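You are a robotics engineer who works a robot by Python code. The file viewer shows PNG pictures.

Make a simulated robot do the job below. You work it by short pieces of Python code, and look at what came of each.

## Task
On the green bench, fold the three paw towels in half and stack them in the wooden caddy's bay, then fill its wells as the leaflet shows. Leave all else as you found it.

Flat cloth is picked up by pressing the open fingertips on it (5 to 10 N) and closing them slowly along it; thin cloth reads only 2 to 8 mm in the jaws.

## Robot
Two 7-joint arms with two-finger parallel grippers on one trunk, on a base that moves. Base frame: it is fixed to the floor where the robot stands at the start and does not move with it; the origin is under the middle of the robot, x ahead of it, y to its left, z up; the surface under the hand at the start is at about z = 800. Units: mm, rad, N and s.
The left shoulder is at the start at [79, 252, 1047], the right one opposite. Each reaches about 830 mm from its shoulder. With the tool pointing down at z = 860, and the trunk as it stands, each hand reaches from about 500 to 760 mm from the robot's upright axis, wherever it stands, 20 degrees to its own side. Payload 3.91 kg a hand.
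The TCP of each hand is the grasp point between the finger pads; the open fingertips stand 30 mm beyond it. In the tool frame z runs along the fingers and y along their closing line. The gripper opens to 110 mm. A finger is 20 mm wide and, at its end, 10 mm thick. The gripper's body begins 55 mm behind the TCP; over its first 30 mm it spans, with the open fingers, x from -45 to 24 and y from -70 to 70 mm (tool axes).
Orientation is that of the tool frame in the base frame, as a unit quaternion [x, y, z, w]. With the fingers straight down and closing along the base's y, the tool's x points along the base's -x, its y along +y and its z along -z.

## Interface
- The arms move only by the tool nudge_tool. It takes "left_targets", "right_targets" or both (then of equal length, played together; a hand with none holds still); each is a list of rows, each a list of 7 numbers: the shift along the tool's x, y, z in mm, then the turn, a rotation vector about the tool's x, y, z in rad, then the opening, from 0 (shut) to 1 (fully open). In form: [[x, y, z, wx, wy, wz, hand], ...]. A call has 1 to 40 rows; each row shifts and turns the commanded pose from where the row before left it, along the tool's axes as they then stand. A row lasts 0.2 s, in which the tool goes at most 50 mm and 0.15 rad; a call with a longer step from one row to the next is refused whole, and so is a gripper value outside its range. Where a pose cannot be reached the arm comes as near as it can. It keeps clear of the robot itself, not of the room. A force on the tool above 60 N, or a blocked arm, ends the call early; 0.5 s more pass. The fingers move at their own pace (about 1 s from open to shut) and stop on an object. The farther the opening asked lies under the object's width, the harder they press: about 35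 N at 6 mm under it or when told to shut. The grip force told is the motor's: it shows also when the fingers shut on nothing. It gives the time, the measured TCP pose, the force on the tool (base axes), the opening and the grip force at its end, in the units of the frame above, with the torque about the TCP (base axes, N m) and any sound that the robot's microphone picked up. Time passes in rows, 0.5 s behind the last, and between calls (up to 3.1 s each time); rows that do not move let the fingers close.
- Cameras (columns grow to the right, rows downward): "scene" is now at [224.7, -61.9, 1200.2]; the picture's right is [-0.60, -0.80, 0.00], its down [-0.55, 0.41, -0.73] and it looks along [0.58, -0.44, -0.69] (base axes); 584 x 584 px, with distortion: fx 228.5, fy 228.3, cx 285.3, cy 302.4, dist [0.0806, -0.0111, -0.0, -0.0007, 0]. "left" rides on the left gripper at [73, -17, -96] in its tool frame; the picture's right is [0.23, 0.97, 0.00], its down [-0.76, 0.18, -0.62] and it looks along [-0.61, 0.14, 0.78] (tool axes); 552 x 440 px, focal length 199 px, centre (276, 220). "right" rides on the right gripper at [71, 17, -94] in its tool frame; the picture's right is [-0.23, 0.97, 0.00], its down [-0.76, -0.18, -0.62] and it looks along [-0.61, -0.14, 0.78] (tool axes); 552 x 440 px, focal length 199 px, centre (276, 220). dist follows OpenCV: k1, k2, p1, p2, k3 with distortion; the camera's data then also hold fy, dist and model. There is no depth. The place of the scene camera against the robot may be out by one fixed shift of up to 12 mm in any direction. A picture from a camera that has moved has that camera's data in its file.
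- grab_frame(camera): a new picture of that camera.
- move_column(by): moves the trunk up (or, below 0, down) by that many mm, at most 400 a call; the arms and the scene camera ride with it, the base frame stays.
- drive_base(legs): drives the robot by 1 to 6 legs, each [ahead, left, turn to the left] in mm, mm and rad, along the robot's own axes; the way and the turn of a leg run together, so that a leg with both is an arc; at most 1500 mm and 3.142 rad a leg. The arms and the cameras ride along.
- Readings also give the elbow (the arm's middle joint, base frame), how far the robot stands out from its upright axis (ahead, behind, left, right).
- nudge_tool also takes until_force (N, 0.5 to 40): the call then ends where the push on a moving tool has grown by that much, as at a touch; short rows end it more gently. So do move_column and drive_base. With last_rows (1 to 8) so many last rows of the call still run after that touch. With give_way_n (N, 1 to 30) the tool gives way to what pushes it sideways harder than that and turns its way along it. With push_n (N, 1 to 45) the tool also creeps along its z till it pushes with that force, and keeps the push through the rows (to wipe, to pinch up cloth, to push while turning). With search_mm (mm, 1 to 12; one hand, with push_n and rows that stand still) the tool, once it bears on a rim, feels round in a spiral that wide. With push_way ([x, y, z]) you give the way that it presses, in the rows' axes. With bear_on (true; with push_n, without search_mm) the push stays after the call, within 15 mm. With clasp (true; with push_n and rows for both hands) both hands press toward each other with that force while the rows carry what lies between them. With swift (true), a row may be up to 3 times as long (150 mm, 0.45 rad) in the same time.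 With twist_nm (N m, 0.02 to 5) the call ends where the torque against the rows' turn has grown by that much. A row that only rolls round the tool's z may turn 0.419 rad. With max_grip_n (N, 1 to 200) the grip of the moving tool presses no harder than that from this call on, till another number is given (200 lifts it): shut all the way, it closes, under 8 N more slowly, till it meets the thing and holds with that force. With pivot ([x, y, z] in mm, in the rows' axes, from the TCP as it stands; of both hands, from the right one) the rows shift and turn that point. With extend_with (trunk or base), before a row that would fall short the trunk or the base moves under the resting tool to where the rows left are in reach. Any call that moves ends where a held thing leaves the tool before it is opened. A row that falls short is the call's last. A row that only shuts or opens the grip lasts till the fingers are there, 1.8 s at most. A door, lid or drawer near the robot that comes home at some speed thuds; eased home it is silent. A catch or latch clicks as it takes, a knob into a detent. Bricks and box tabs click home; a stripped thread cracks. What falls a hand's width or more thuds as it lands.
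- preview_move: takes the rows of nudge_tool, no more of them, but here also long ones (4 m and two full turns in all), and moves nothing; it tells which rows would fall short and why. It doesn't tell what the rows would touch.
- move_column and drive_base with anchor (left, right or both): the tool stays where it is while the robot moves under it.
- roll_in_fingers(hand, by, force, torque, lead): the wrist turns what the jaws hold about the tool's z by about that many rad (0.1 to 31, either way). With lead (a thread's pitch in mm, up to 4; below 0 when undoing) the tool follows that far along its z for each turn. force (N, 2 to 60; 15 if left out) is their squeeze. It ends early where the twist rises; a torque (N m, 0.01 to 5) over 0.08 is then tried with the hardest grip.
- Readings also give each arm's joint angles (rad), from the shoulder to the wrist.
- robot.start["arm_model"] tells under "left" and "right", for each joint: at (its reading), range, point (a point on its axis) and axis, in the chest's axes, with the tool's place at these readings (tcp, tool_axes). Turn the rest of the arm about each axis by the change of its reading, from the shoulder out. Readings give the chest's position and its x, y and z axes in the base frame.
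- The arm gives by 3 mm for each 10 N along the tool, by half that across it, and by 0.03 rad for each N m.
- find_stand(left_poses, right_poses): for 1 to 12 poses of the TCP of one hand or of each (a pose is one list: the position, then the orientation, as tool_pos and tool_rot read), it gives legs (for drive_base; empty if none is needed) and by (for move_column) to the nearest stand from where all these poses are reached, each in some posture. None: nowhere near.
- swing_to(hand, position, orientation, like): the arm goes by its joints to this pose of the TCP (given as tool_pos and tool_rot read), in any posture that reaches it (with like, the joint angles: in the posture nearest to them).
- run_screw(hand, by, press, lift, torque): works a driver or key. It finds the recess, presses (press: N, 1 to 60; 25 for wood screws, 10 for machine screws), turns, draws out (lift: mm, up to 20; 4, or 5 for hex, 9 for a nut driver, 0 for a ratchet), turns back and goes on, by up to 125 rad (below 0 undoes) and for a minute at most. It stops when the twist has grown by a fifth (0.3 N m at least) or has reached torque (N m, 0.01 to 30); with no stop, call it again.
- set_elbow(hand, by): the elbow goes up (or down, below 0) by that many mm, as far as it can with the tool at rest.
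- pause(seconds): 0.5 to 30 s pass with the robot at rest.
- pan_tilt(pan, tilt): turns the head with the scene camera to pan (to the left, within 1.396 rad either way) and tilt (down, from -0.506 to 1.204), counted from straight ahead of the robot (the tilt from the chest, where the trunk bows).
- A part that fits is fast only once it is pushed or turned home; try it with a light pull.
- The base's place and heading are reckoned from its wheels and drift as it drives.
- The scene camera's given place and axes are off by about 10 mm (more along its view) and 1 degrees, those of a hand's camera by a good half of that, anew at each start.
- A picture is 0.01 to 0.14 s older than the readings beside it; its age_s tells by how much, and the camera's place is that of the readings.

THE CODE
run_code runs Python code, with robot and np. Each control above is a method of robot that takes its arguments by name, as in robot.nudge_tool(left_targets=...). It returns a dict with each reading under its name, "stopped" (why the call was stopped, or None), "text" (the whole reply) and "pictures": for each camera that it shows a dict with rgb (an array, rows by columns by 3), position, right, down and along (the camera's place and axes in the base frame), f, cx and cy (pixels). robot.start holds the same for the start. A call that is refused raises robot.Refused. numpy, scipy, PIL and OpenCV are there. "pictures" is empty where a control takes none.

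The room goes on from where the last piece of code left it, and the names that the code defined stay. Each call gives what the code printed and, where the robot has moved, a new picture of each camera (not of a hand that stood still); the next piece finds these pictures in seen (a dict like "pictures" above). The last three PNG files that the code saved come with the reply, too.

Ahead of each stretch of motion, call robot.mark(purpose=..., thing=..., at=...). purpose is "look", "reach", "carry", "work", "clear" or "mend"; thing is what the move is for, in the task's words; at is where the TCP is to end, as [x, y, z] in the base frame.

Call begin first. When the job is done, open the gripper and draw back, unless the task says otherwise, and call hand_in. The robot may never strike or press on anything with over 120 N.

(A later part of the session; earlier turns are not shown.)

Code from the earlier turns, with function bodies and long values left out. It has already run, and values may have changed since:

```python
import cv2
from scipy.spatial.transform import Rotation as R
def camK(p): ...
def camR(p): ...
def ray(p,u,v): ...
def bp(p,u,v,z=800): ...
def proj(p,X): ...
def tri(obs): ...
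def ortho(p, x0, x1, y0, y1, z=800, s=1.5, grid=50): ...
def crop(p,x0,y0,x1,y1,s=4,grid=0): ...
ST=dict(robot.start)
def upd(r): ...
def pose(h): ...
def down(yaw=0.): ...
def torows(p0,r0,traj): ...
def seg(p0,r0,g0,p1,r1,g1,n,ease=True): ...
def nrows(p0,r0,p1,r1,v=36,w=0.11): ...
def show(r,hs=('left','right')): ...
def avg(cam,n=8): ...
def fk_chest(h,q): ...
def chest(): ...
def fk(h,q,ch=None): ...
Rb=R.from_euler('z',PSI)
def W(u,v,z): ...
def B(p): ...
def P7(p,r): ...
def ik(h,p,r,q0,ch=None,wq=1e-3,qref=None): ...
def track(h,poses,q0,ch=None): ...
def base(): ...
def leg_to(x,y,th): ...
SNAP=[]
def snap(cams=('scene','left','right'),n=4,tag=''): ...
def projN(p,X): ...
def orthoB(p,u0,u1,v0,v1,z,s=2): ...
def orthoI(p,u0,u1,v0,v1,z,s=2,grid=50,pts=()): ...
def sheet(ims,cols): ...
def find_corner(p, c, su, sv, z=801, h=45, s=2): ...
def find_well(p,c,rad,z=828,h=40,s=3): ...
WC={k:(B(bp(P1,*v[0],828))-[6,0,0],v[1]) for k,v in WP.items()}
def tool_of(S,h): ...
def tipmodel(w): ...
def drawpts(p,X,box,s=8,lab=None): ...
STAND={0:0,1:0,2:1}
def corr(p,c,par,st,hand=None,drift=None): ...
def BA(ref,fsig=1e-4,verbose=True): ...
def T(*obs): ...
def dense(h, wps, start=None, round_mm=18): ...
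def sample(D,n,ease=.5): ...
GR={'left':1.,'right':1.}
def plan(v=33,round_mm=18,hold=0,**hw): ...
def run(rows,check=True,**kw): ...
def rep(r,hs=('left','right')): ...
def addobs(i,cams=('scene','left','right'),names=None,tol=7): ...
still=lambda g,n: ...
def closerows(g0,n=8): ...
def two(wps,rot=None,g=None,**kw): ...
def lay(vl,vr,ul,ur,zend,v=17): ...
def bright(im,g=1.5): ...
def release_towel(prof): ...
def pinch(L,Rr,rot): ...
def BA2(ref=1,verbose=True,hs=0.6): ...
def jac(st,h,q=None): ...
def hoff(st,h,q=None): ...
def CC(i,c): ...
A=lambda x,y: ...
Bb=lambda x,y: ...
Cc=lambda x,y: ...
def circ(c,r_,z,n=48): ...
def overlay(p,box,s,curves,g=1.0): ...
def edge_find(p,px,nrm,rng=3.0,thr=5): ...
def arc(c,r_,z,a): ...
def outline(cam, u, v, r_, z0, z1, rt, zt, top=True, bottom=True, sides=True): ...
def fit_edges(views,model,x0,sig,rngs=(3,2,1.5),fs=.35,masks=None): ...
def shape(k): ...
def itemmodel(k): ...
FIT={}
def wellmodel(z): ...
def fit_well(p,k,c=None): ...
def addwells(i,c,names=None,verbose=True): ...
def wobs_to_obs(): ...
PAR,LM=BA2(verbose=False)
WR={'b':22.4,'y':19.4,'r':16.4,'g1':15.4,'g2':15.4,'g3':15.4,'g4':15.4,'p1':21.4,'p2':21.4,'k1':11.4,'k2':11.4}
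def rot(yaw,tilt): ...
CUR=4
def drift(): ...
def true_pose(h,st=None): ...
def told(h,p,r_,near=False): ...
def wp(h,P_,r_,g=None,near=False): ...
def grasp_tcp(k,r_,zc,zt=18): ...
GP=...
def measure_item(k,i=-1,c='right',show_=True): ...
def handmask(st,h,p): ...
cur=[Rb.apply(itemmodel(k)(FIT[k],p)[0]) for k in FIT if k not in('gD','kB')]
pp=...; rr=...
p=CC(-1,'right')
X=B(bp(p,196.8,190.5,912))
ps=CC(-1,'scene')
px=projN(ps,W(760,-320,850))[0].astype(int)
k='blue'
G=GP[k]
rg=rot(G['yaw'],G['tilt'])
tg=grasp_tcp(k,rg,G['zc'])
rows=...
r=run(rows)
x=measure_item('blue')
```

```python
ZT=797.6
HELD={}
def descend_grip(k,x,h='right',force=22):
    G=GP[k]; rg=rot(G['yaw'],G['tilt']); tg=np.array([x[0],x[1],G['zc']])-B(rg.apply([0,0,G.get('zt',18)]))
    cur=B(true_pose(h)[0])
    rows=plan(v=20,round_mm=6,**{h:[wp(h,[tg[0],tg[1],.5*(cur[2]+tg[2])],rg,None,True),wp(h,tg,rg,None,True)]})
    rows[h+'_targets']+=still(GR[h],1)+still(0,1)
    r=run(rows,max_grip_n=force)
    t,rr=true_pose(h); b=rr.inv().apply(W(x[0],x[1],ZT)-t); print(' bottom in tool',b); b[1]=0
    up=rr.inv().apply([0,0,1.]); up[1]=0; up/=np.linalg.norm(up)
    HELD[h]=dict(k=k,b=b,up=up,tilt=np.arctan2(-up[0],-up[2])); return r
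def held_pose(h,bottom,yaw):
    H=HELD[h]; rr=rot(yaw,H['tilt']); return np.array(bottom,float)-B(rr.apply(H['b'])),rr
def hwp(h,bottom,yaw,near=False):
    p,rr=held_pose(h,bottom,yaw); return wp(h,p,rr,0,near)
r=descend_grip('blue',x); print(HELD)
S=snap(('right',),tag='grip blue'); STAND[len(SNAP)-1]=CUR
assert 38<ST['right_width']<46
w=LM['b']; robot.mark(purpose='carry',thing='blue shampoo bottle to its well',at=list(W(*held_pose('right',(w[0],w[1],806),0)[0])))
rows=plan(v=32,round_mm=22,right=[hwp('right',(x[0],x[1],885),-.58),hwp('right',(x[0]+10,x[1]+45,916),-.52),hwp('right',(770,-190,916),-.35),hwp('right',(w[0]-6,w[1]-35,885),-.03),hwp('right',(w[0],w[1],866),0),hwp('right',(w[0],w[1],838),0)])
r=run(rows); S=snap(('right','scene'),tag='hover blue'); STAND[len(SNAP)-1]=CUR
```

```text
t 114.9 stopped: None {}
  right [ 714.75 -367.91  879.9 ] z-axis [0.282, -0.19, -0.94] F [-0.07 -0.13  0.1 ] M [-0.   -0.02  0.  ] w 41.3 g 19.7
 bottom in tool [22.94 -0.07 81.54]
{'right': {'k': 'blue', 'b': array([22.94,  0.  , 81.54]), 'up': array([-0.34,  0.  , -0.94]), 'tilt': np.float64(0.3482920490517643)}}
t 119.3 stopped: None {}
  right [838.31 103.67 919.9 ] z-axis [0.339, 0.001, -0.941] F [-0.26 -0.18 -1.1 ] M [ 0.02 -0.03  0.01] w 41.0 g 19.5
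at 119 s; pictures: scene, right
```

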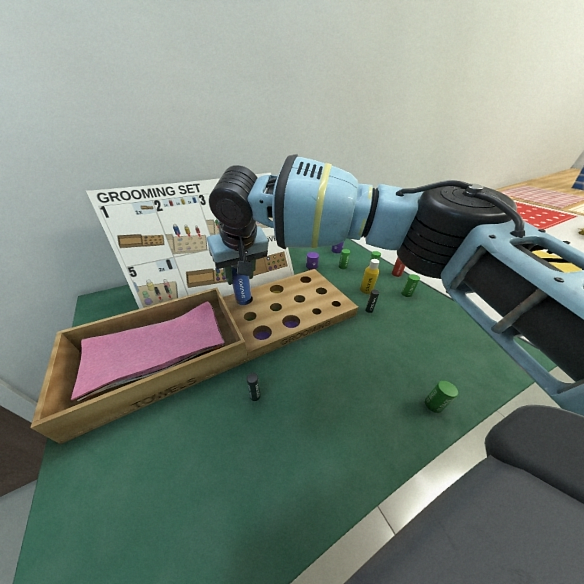

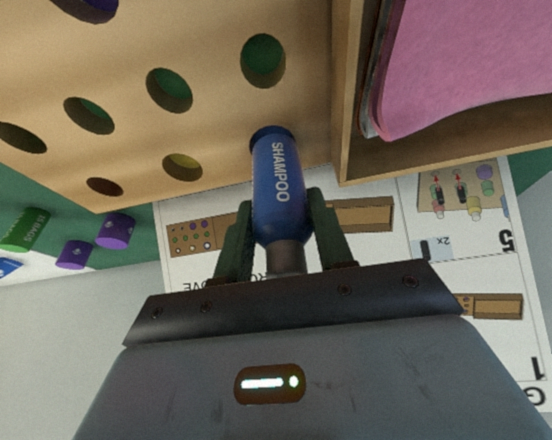

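```python
FILLED=set()
def occl_mask(p,extra=()):
    m=np.zeros(p['rgb'].shape[:2],'u1')
    for (c,r_,z0,z1) in extra:
        px=projN(p,np.r_[circ(c,r_+.7,z0,24),circ(c,r_+.7,z1,24)]); cv2.fillConvexPoly(m,cv2.convexHull(np.round(px).astype('i4')),1)
    return cv2.dilate(m,np.ones((5,5),'u1')).astype(bool)
PLACED={}
def hover_check(h='right',i=-1,target=None):
    S=SNAP[i]; p=CC(i,h); H=HELD[h]; k=H['k']; t,rr=true_pose(h,S['st']); bot=B(t+rr.apply(H['b'])); up=B(rr.apply(H['up']))
    hm=handmask(S['st'],h,p); r0=FIT[k][2]; ht=FIT[k][3]-ZT
    ex=[(bot,r0,bot[2],bot[2]+ht)]+[(LM[w_],FIT[kk][2],827,806+FIT[kk][3]-ZT) for w_,kk in PLACED.items()]
    p['mask']=hm|occl_mask(p,ex); cam=B(p['position'])
    ws=[w_ for w_ in WC if w_ not in PLACED and np.linalg.norm(LM[w_][:2]-LM[target][:2])<150]
    a=np.linspace(0,2*np.pi,32,endpoint=False); c0=LM[target]
    def model(x,p_):
        P=[];Tn=[]
        for w_ in ws:
            d=LM[w_]-c0; c=c0+d+[-x[3]*d[1],x[3]*d[0],0]+x[:3]; rad=WR[w_]+.6-x[4]*np.linalg.norm(LM[w_]-cam)/199
            P.append(arc(c,rad,c[2],a)); Tn.append(np.stack([-np.sin(a),np.cos(a),0*a],1))
        return np.concatenate(P),np.concatenate(Tn)
    x,inf=fit_edges([p],model,[0,0,0,0,.4],[3,3,1.5,.005,.2],rngs=(4,2,1.5))
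    print(' wells offset',x[:3],'yaw',round(x[3]*1000,1),inf['n'],inf['inl'],inf['sd'][:3])
    z1=(shape(k)[1]-ZT) if shape(k)[1] else ht
    def m2(y,p_):
        P,Tn=outline(cam,bot[0]+y[0],bot[1]+y[1],r0+y[2],bot[2],bot[2]+z1,r0+y[2],bot[2]+ht,top=False); P=P.copy(); P[:,:2]+=(P[:,2:3]-bot[2])*(up[:2]+y[3:5]); return P,Tn
    p2=dict(p); p2['mask']=hm
    y,inf2=fit_edges([p2],m2,[0]*5,[2,2,.4,.01,.01],rngs=(3,2,1.3))
    print(' item foot offset',y[:3],'lean',np.round(up[:2]+y[3:5],3).tolist(),inf2['n'],inf2['inl'],inf2['sd'][:2])
    well=c0+x[:3]; print(' foot',bot,'well',well,'err kin',well[:2]-bot[:2],'err seen',well[:2]-bot[:2]-y[:2])
    px=projN(p,W(*well))[0].astype(int)
    overlay(p,(max(0,px[0]-120),max(0,px[1]-90),min(552,px[0]+80),px[1]+80),6,[Rb.apply(model(x,p)[0]),Rb.apply(m2(y,p)[0])],1.4).save('a.png')
    return well,bot,y
well,bot,y=hover_check(target='b')
```

```text
wells offset [ 0.42 -2.24  1.12] yaw -2.2 148 147 [0.05 0.06 0.09]
 item foot offset [ 1.16 -0.46 -0.34] lean [0.003, 0.013] 23 19 [0.24 0.15]
 foot [846.4   98.97 838.29] well [848.11  96.75 827.96] err kin [ 1.71 -2.22] err seen [ 0.54 -1.77]
at 119 s; pictures: a.png
```

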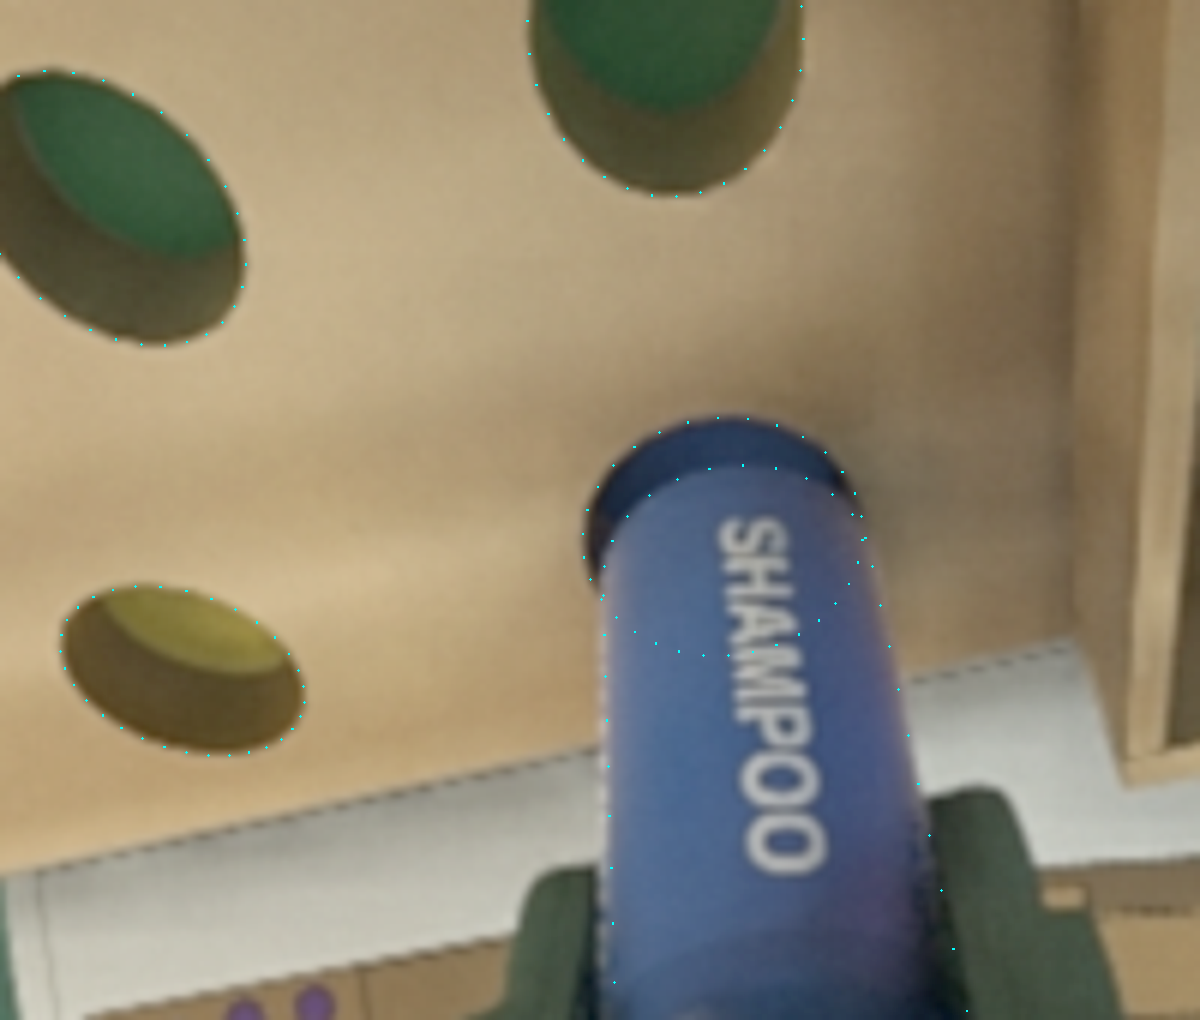

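```python
ZF=806.
def insert(err,h='right',zend=801,uf=4):
    H=HELD[h]; t,rr=true_pose(h); bot=B(t+rr.apply(H['b'])); p,r_=pose(h); tr=[]
    zs=[bot[2]-2,bot[2]-5]; 
    while zs[-1]>zend: zs.append(zs[-1]-(3.5 if zs[-1]>823 else 5 if zs[-1]>814 else 3))
    for z in zs: tr.append((p+W(err[0],err[1],z-bot[2]),r_,0))
    r=run({h+'_targets':torows(p,r_,tr)},check=False,until_force=uf)
    t,rr=true_pose(h); bot=B(t+rr.apply(H['b'])); print(' foot now',bot); return bot
bot=insert([1.0,-1.9])
```

```text
t 122.2 stopped: stopped in row 11 (right hand): the force on the tool changed by as much as was asked; the commanded pose now lies on the row's line, as far along as the tool got {}
  right [839.48 102.25 887.2 ] z-axis [0.341, 0.001, -0.94] F [-0.13 -0.25  0.4 ] M [ 0.03 -0.03  0.02] w 41.0 g 19.4
 foot now [847.93  97.37 805.5 ]
at 122 s; pictures: scene, right
```

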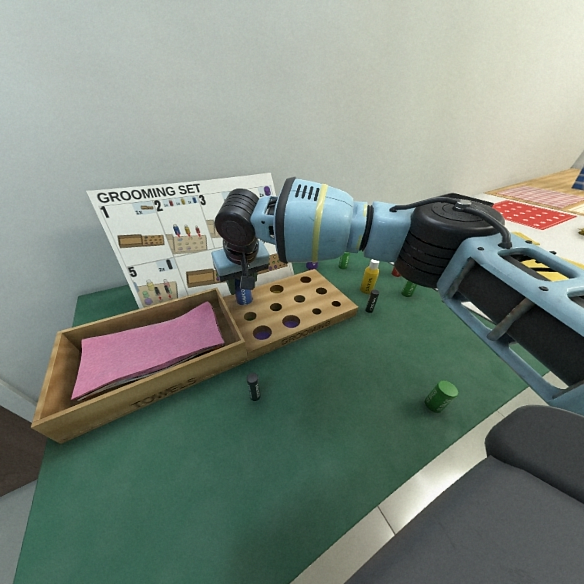

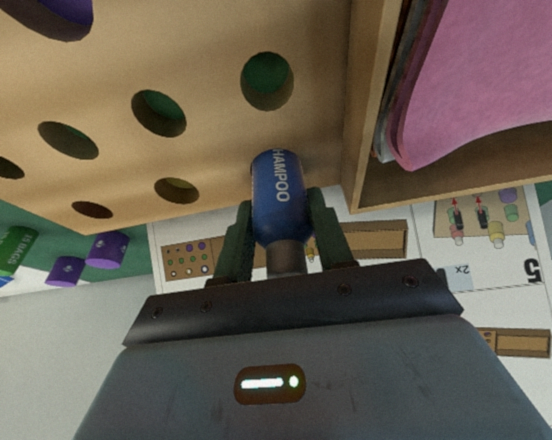

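```python
def pre_pose(k,clear=9):
    G=GP[k]; rg=rot(G['yaw'],G['tilt']); tg=grasp_tcp(k,rg,G['zc'],G.get('zt',18))
    low=tg[2]-30*np.cos(G['tilt'])-10*abs(np.sin(G['tilt'])); return tg,rg,FIT[k][3]+clear-low
def release_rows(h,extra=12):
    g=(ST[h+'_width']+1+extra)/110; GR[h]=g; return still(g,1)
def leave(h,back):
    t,rr=true_pose(h); return B(t+rr.apply([0,0,-back])),rr
def next_item(k,name,back,via=(),h='right',extra=12,v=36):
    done=HELD[h]['k']; PLACED[GP[done]['well']]=done
    p1,r1=leave(h,back); robot.mark(purpose='clear',thing=NAME[done],at=list(W(*p1)))
    run({h+'_targets':release_rows(h,extra)},check=False)
    tg,rg,dz=pre_pose(k); G=GP[k]; robot.mark(purpose='reach',thing=name,at=list(W(*tg)))
    wps=[wp(h,p1,r1,None,True)]+[wp(h,a,b,None) for a,b in via]+[wp(h,tg+[0,0,dz+16],rg,G['g']),wp(h,tg+[0,0,dz],rg,G['g'])]
    r=run(plan(v=v,round_mm=16,**{h:wps})); S=snap((h,'scene'),tag='pre '+k); STAND[len(SNAP)-1]=CUR
    return measure_item(k,c=h)
NAME={'blue':'blue shampoo bottle','yellow':'yellow coat oil bottle','red':'red ear wash bottle',**{k:'green bag roll' for k in('gA','gB','gC','gD')},'pA':'purple tub','pB':'purple tub','kA':'black nose wax stick','kB':'black nose wax stick'}
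x=next_item('yellow',NAME['yellow'],85,via=[((790,20,972),rot(-.08,.35))])
```

```text
t 122.8 stopped: None {}
  right [839.48 102.25 887.2 ] z-axis [0.341, 0.001, -0.94] F [0.1  0.03 0.2 ] M [0.   0.02 0.  ] w 54.2 g 0.0
t 125.7 stopped: None {}
  right [ 749.47 -238.89  934.4 ] z-axis [0.321, -0.115, -0.94] F [ 0.03 -0.1  -0.2 ] M [0.01 0.   0.01] w 54.2 g 0.1
yellow fit [ 755.65 -246.13   18.4   897.49  798.68   10.89] delta [ 0.91 -1.32] 56 53 [0.46 0.25]
at 126 s; pictures: scene, right, a.png
```

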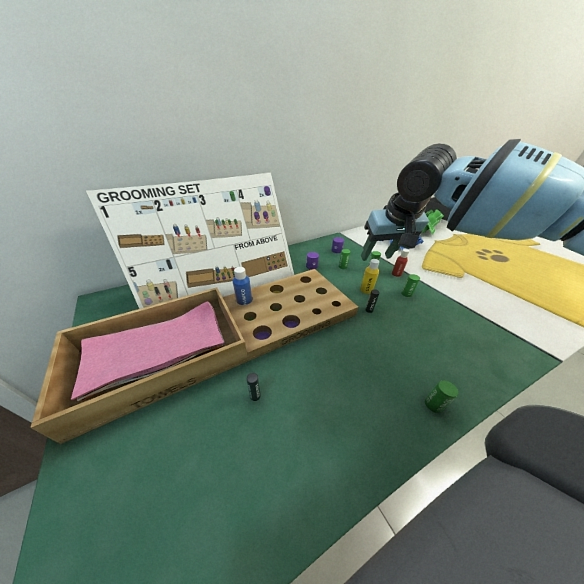

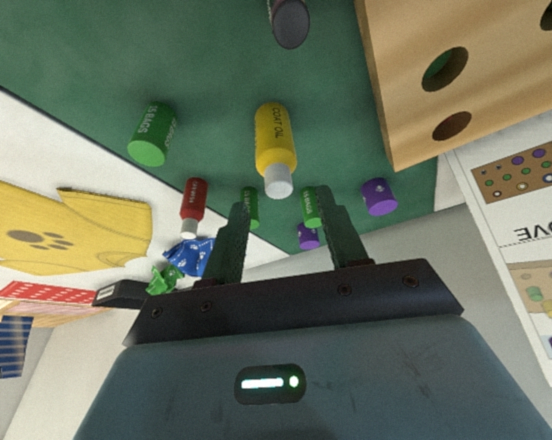

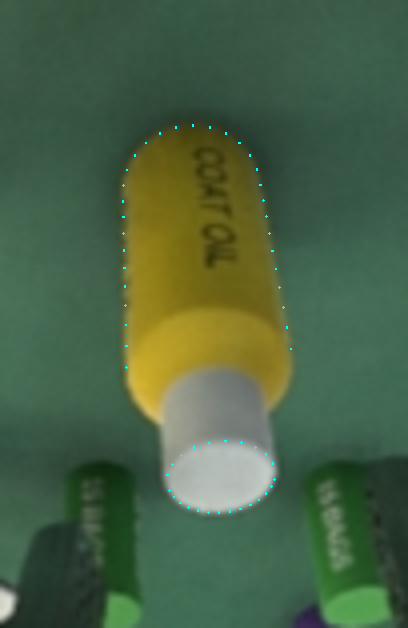

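```python
BIAS={'right':np.array([.5,-1.8]),'left':np.zeros(2)}
def carry(k,x,zc=856,via=(),h='right',v=32,zh=837):
    G=GP[k]; w=LM[G['well']][:2]+BIAS[h]; py=G['pyaw']
    robot.mark(purpose='carry',thing=NAME[k]+' to its well',at=list(W(*held_pose(h,(w[0],w[1],806),py)[0])))
    wps=[hwp(h,(x[0],x[1],zc),G['yaw'],True)]+[hwp(h,a,b) for a,b in via]+[hwp(h,(w[0],w[1],max(zc,zh+18)),py),hwp(h,(w[0],w[1],zh),py)]
    r=run(plan(v=v,round_mm=16,**{h:wps})); S=snap((h,),tag='hover '+k); STAND[len(SNAP)-1]=CUR
    return hover_check(h,target=G['well'])
r=descend_grip('yellow',x); assert 32<ST['right_width']<40
well,bot,y=carry('yellow',x,zc=856)
```

```text
t 127.8 stopped: None {}
  right [ 750.26 -239.06  867.5 ] z-axis [0.321, -0.113, -0.94] F [-0.16 -0.15  0.3 ] M [ 0.01 -0.02  0.  ] w 35.5 g 15.7
 bottom in tool [19.45 -0.02 69.92]
t 130.4 stopped: None {}
  right [842.69   8.62 906.1 ] z-axis [0.338, -0.036, -0.94] F [-0.22  0.04 -0.6 ] M [-0.02 -0.01  0.  ] w 35.1 g 20.4
 wells offset [ 0.16 -1.74  1.64] yaw -3.0 158 152 [0.04 0.04 0.07]
 item foot offset [ 0.62 -0.78 -0.15] lean [0.003, 0.002] 20 18 [0.25 0.13]
 foot [849.66   2.86 836.49] well [848.89   1.87 828.48] err kin [-0.77 -0.99] err seen [-1.38 -0.21]
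at 130 s; pictures: scene, right, a.png
```

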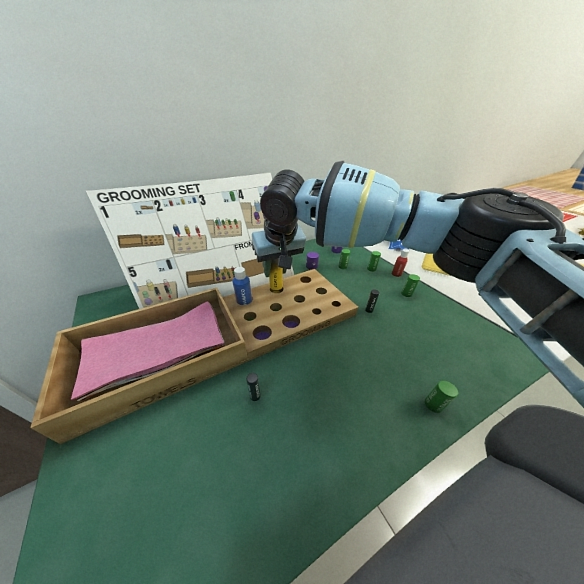

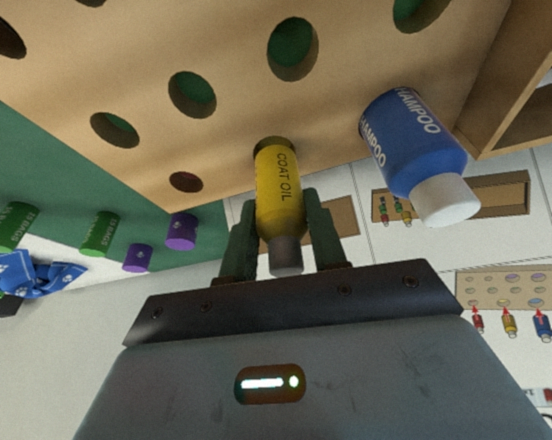

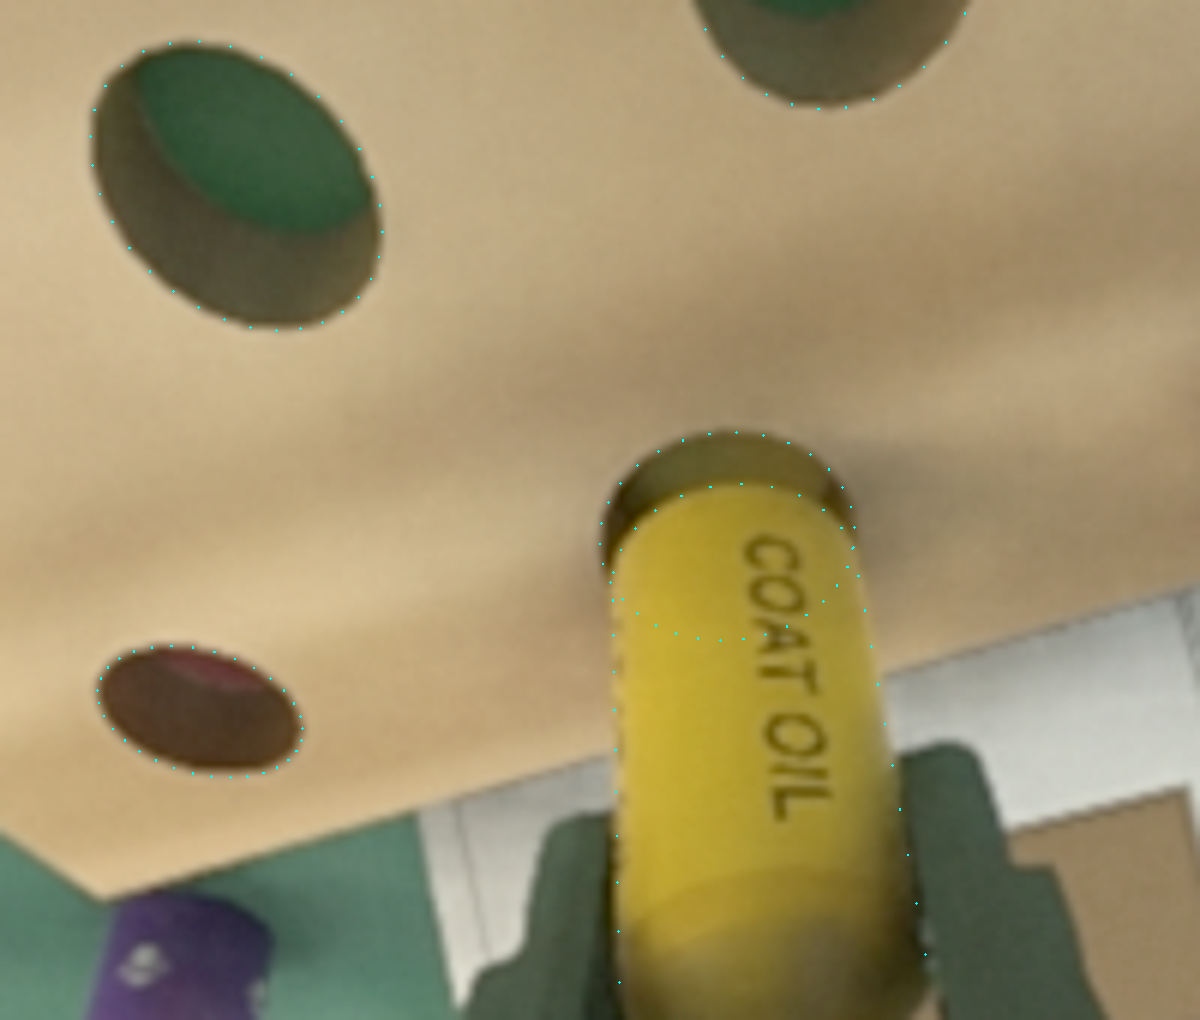

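```python
def seat(well,bot,y,h='right'):
    e=well[:2]-bot[:2]-.6*y[:2]; b=insert(e,h)
    assert b[2]<809,'not seated'
seat(well,bot,y)
x=next_item('red',NAME['red'],78,via=[((800,-80,952),rot(-.18,.35))])
```

```text
t 133.2 stopped: stopped in row 11 (right hand): the force on the tool changed by as much as was asked; the commanded pose now lies on the row's line, as far along as the tool got {}
  right [840.99   7.36 875.6 ] z-axis [0.338, -0.036, -0.94] F [-0.2  -0.38  0.4 ] M [ 0.03 -0.03  0.01] w 35.1 g 19.8
 foot now [848.19   1.48 805.98]
t 133.8 stopped: None {}
  right [840.86   7.42 875.5 ] z-axis [0.338, -0.036, -0.94] F [-0.1  -0.03  0.  ] M [-0.01 -0.01  0.  ] w 48.0 g 0.0
t 137.1 stopped: None {}
  right [ 772.77 -378.85  919.8 ] z-axis [0.31, -0.147, -0.939] F [-0.25  0.13 -0.1 ] M [-0.01 -0.03  0.01] w 48.0 g 0.1
red fit [ 775.85 -387.62   14.92  882.06  798.59    8.96] delta [ 1.53 -1.2 ] 55 45 [0.46 0.32]
at 137 s; pictures: scene, right, a.png
```

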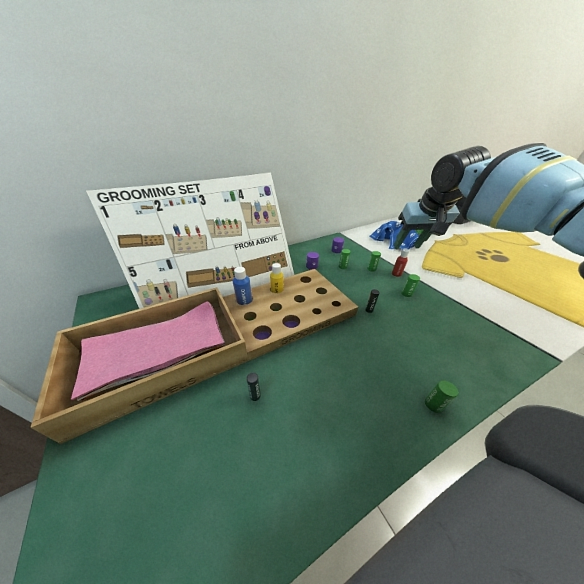

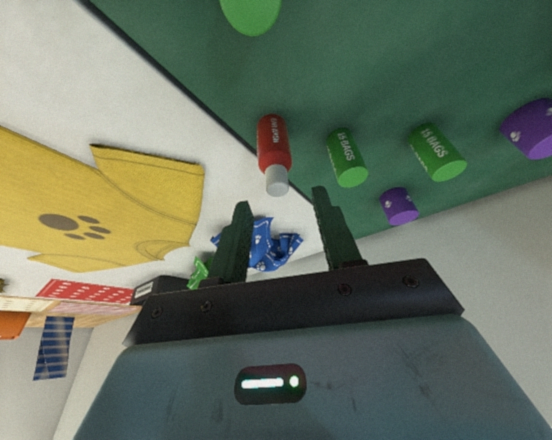

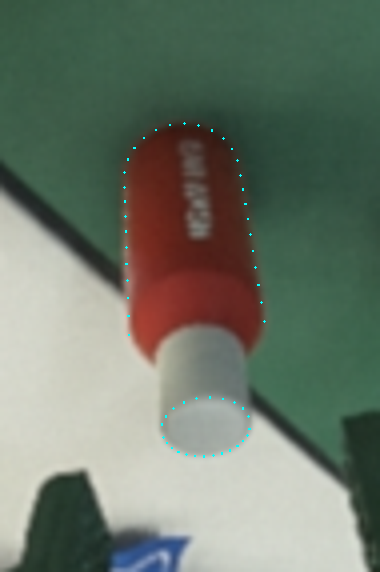

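```python
BIAS['right']=np.array([0,-2.])
r=descend_grip('red',x); assert 26<ST['right_width']<34
well,bot,y=carry('red',x,zc=870)
```

```text
t 139.6 stopped: None {}
  right [ 771.48 -380.09  858.9 ] z-axis [0.309, -0.149, -0.939] F [-0.22  0.04  0.1 ] M [ 0.   -0.01  0.01] w 28.9 g 20.6
 bottom in tool [15.96  0.33 61.94]
t 142.6 stopped: None {}
  right [843.17 -87.01 897.7 ] z-axis [0.34, -0.05, -0.939] F [-0.32  0.01 -0.5 ] M [-0.01 -0.03  0.  ] w 28.5 g 20.7
 wells offset [ 0.45 -1.5   1.26] yaw -0.1 46 46 [0.13 0.15 0.27]
 item foot offset [ 1.54 -0.6  -0.2 ] lean [0.0, 0.002] 20 19 [0.24 0.14]
 foot [850.27 -93.17 836.74] well [850.4  -93.07 828.09] err kin [0.13 0.1 ] err seen [-1.41  0.7 ]
at 143 s; pictures: scene, right, a.png
```

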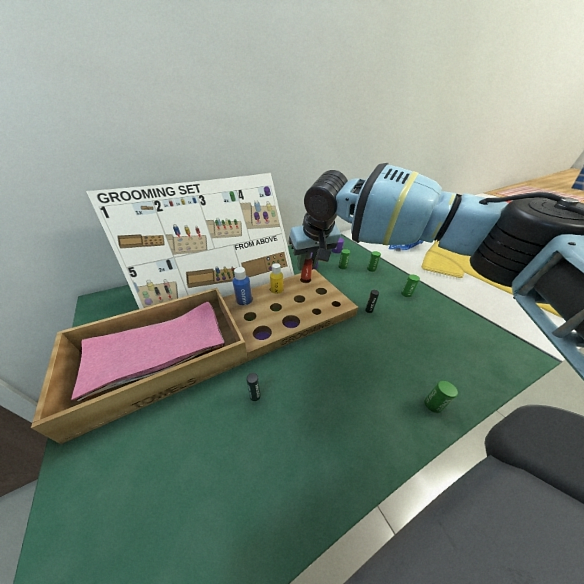

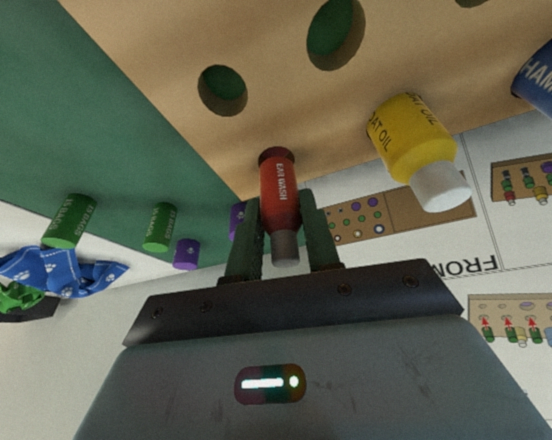

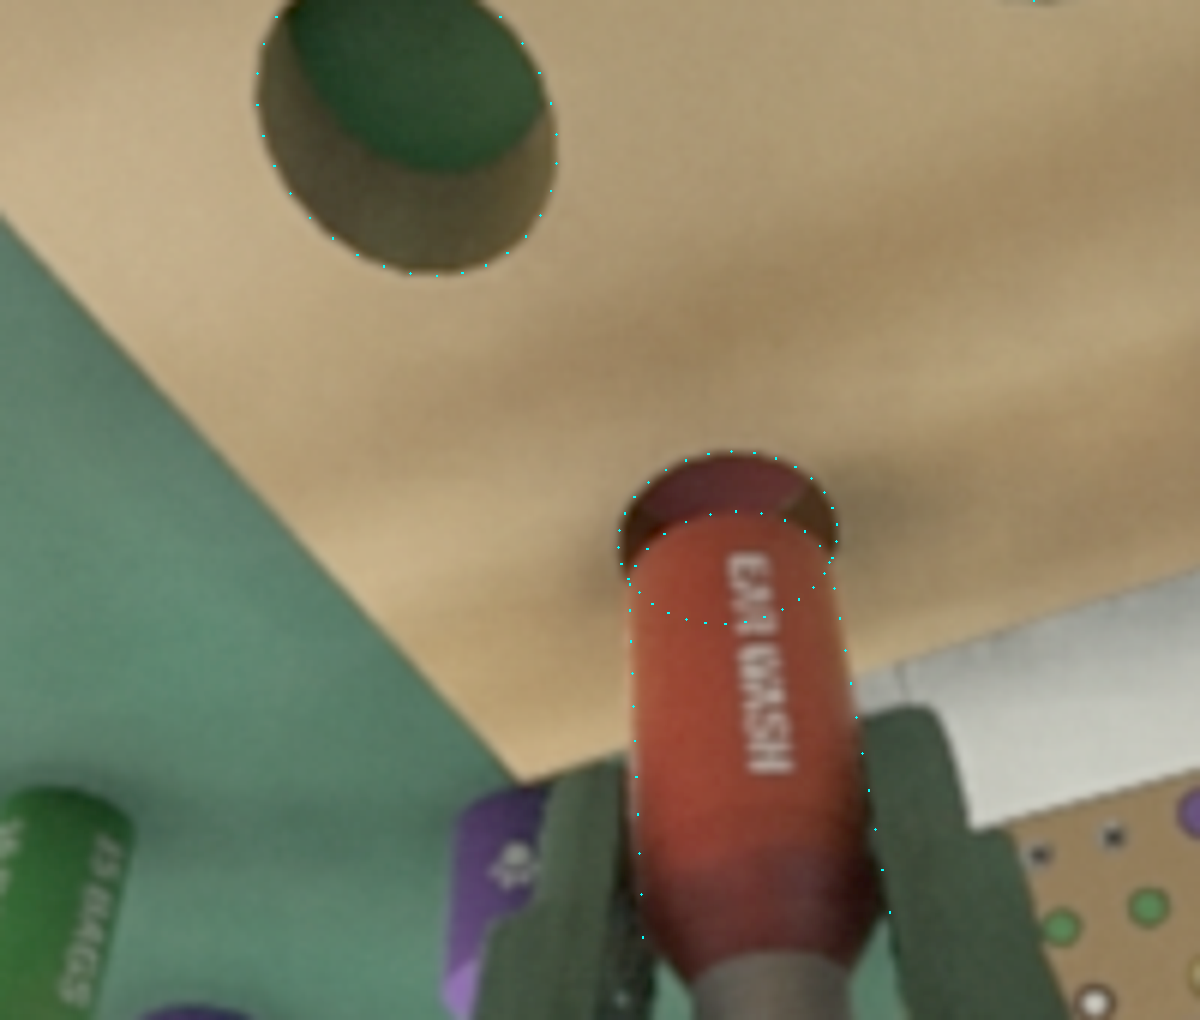

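```python
GP.update({'gC':dict(yaw=-.4,tilt=.45,zc=845,g=.42,well='g1',pyaw=0.05),'gB':dict(yaw=-.5,tilt=.42,zc=845,g=.42,well='g2',pyaw=-.05),'gA':dict(yaw=-.45,tilt=.25,zc=845,g=.42,well='g3',pyaw=-.1),'gD':dict(yaw=-.4,tilt=-.25,zc=845,g=.42,well='g4',pyaw=-.1)})
seat(well,bot,y)
x=next_item('gC',NAME['gC'],72,via=[((832,-165,935),rot(-.25,.4))])
```

```text
t 145.4 stopped: stopped in row 11 (right hand): the force on the tool changed by as much as was asked; the commanded pose now lies on the row's line, as far along as the tool got {}
  right [842.11 -86.61 866.4 ] z-axis [0.338, -0.048, -0.94] F [-0.29 -0.09  0.5 ] M [0.03 0.01 0.01] w 28.5 g 20.3
 foot now [849.24 -92.83 805.4 ]
t 145.9 stopped: None {}
  right [842.11 -86.61 866.4 ] z-axis [0.338, -0.048, -0.94] F [ 0.06 -0.19  0.1 ] M [0.02 0.02 0.01] w 41.7 g 0.0
t 148.0 stopped: None {}
  right [ 883.28 -255.59  894.6 ] z-axis [0.401, -0.165, -0.901] F [-0.22  0.04  0.1 ] M [-0.   -0.02  0.  ] w 44.5 g 0.0
gC fit [ 891.25 -266.19   14.07  857.17  797.41    1.  ] delta [ 2.22 -2.61] 52 41 [0.61 0.36]
at 148 s; pictures: scene, right, a.png
```

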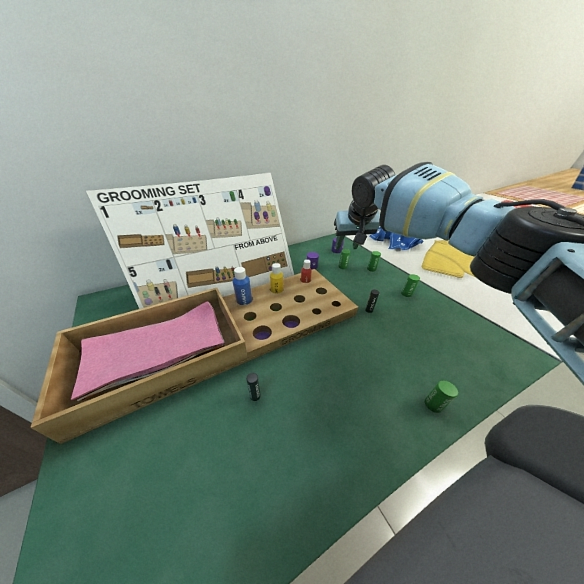

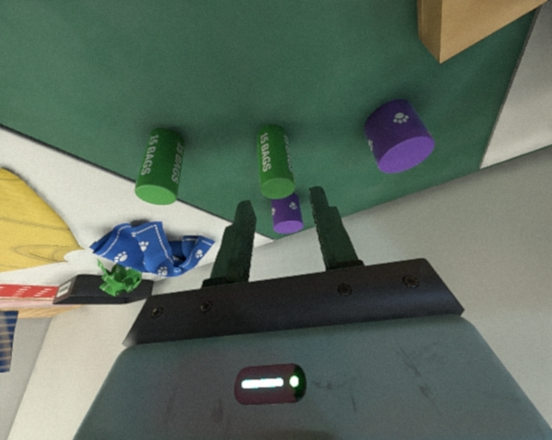

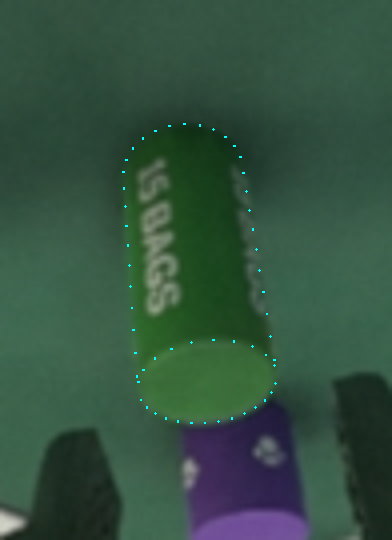

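```python
BIAS['right']=np.array([-.5,-1.8])
r=descend_grip('gC',x); assert 24<ST['right_width']<31
well,bot,y=carry('gC',x,zc=846,via=[((800,-185,858),-.25),((778,-90,858),-.12)])
```

```text
t 149.8 stopped: None {}
  right [ 884.98 -257.68  859.5 ] z-axis [0.402, -0.169, -0.9] F [-0.16 -0.15  2.2 ] M [-0.03 -0.06 -0.01] w 26.9 g 19.2
 bottom in tool [21.13  0.21 61.25]
t 153.5 stopped: None {}
  right [768.88 111.19 897.4 ] z-axis [0.431, 0.027, -0.902] F [-0.03  0.1  -0.1 ] M [-0.01  0.01 -0.01] w 26.9 g 18.5
 wells offset [ 0.74 -2.24  1.6 ] yaw -3.2 139 137 [0.08 0.06 0.1 ]
 item foot offset [ 0.83 -0.7   0.09] lean [0.003, 0.004] 19 18 [0.26 0.14]
 foot [779.16 107.21 835.74] well [781.83 105.86 828.44] err kin [ 2.67 -1.35] err seen [ 1.85 -0.65]
at 153 s; pictures: scene, right, a.png
```

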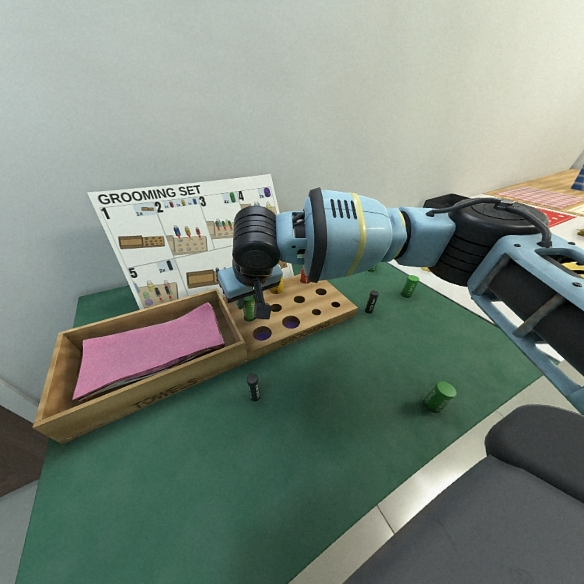

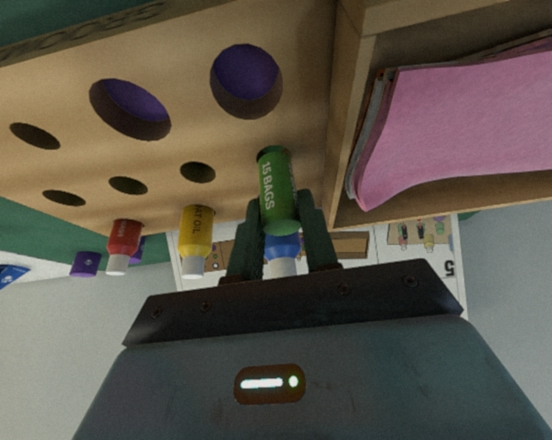

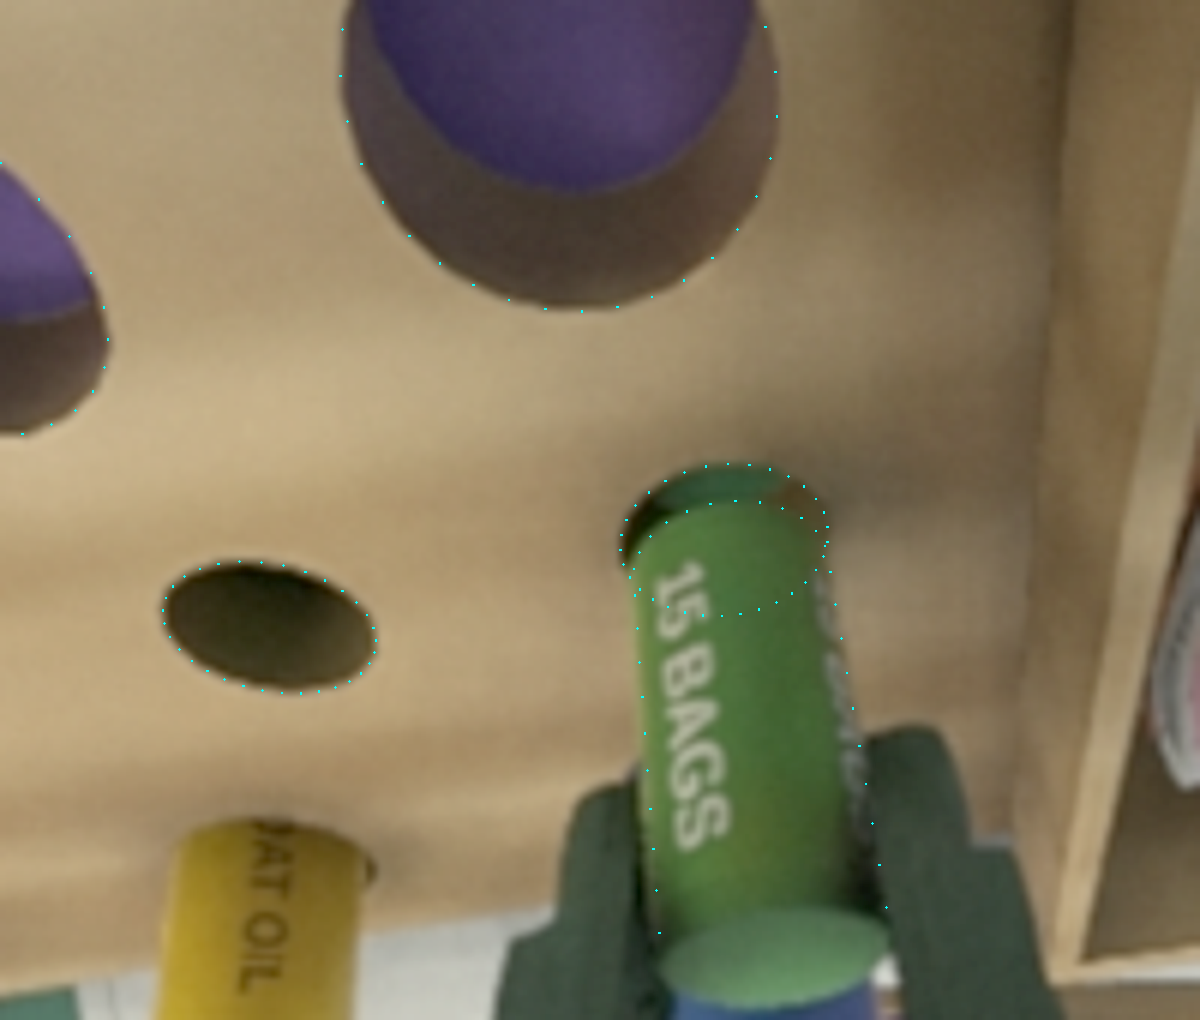

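```python
seat(well,bot,y)
x=next_item('gB',NAME['gB'],48,via=[((762,-130,915),rot(-.25,.43))],extra=11)
```

```text
t 156.1 stopped: stopped in row 11 (right hand): the force on the tool changed by as much as was asked; the commanded pose now lies on the row's line, as far along as the tool got {}
  right [772.21 109.91 867.  ] z-axis [0.431, 0.027, -0.902] F [-0.29 -0.09  0.4 ] M [0.01 0.   0.  ] w 26.9 g 18.7
 foot now [782.66 105.72 805.2 ]
t 156.6 stopped: None {}
  right [772.21 109.91 867.  ] z-axis [0.431, 0.027, -0.902] F [-0.38 -0.12  0.4 ] M [ 0.01 -0.02  0.  ] w 39.0 g 0.2
t 160.1 stopped: None {}
  right [ 827.19 -328.73  896.  ] z-axis [0.355, -0.199, -0.914] F [-0.22  0.04 -0.1 ] M [-0.01 -0.01  0.  ] w 46.0 g 0.0
gB fit [ 834.6  -340.22   13.35  857.44  796.66    1.  ] delta [ 1.7  -2.14] 55 43 [0.55 0.41]
at 160 s; pictures: scene, right, a.png
```

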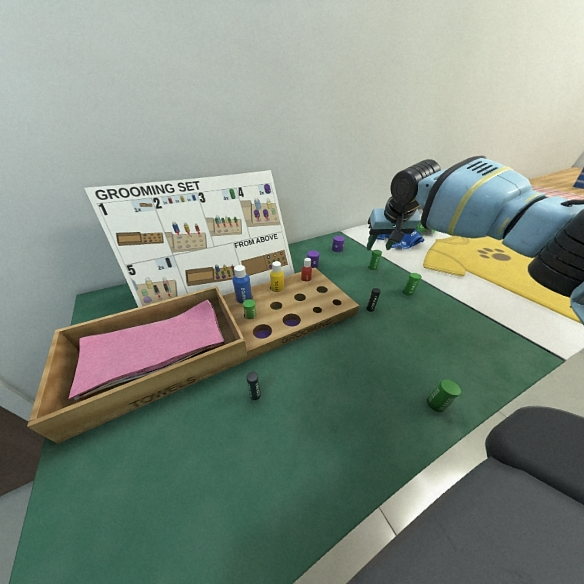

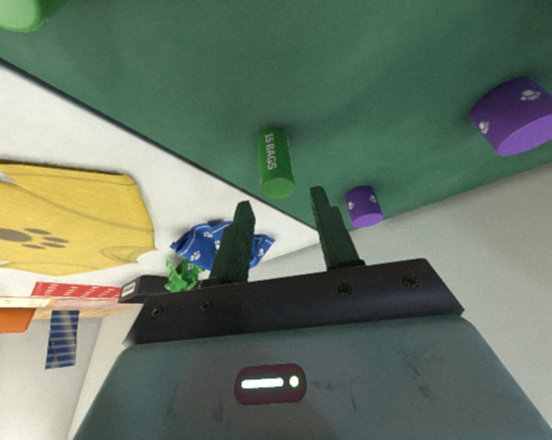

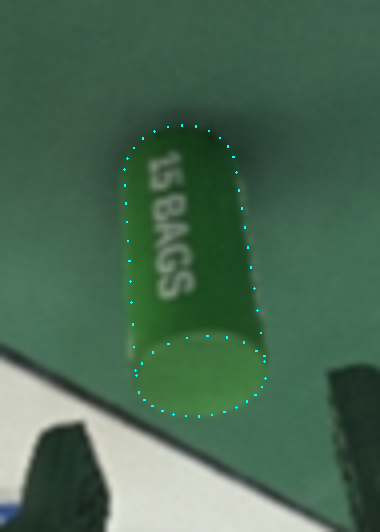

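```python
BIAS['right']=np.array([0,-1.8])
r=descend_grip('gB',x); assert 24<ST['right_width']<31
well,bot,y=carry('gB',x,zc=840,via=[((795,-230,858),-.35),((780,-120,858),-.2)])
```

```text
t 161.8 stopped: None {}
  right [ 829.68 -332.04  859.3 ] z-axis [0.366, -0.192, -0.91] F [-0.13 -0.25  2.  ] M [-0.04  0.03  0.  ] w 26.9 g 19.3
 bottom in tool [20.38  0.23 61.13]
t 165.0 stopped: None {}
  right [774.63  41.16 898.1 ] z-axis [0.412, -0.018, -0.911] F [-0.1  -0.03 -0.3 ] M [ 0.   -0.01  0.  ] w 26.9 g 19.7
 wells offset [ 0.26 -1.75  1.39] yaw -2.9 166 163 [0.06 0.05 0.08]
 item foot offset [ 0.91 -0.32 -0.04] lean [0.001, 0.003] 20 20 [0.22 0.13]
 foot [783.63  36.22 836.7 ] well [782.35  36.07 828.22] err kin [-1.28 -0.15] err seen [-2.19  0.16]
at 165 s; pictures: scene, right, a.png
```

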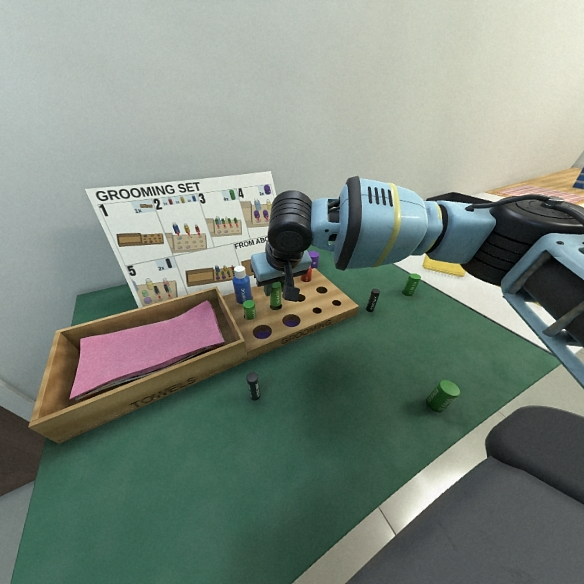

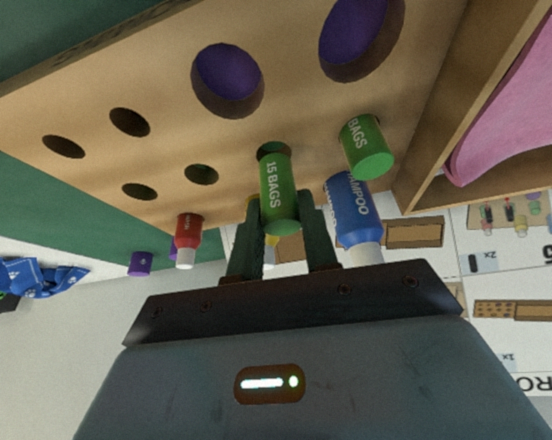

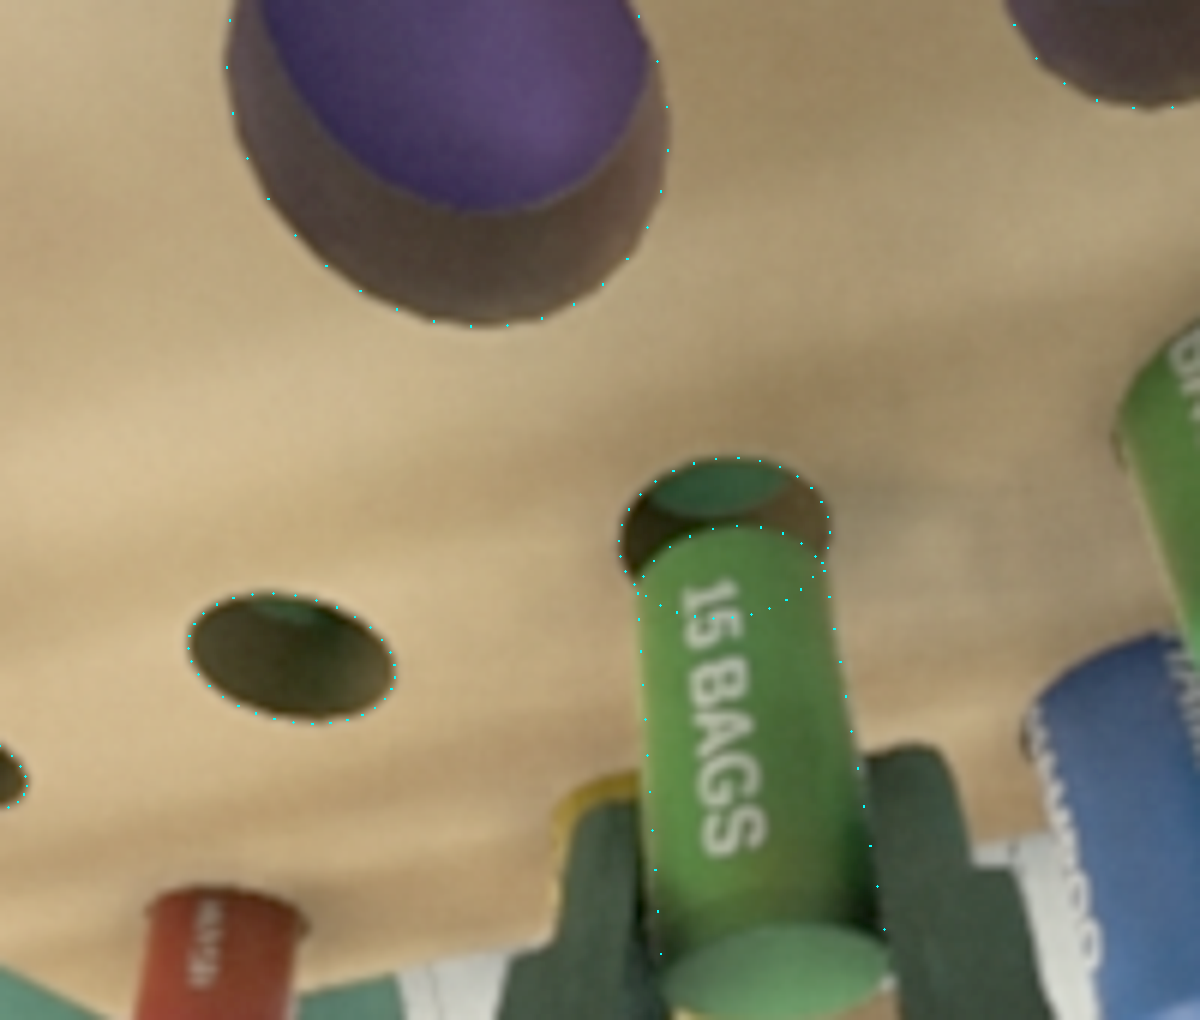

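```python
seat(well,bot,y)
x=next_item('gA',NAME['gA'],48,via=[((715,-200,918),rot(-.3,.32))],extra=11)
```

```text
t 167.8 stopped: stopped in row 11 (right hand): the force on the tool changed by as much as was asked; the commanded pose now lies on the row's line, as far along as the tool got {}
  right [772.48  41.02 866.7 ] z-axis [0.41, -0.018, -0.912] F [0.  0.  0.7] M [0.01 0.   0.  ] w 26.9 g 19.4
 foot now [781.57  35.88 805.17]
t 168.5 stopped: None {}
  right [772.48  41.02 866.6 ] z-axis [0.41, -0.018, -0.912] F [ 0.06 -0.19  0.  ] M [0.03 0.01 0.01] w 38.6 g 0.0
t 171.6 stopped: None {}
  right [ 685.48 -326.09  895.  ] z-axis [0.221, -0.107, -0.969] F [-0.26 -0.18  0.  ] M [ 0.02 -0.03  0.  ] w 44.9 g 0.1
gA fit [ 689.31 -333.43   13.52  857.27  797.58    1.  ] delta [ 1.4  -0.44] 55 47 [0.45 0.31]
at 172 s; pictures: scene, right, a.png
```

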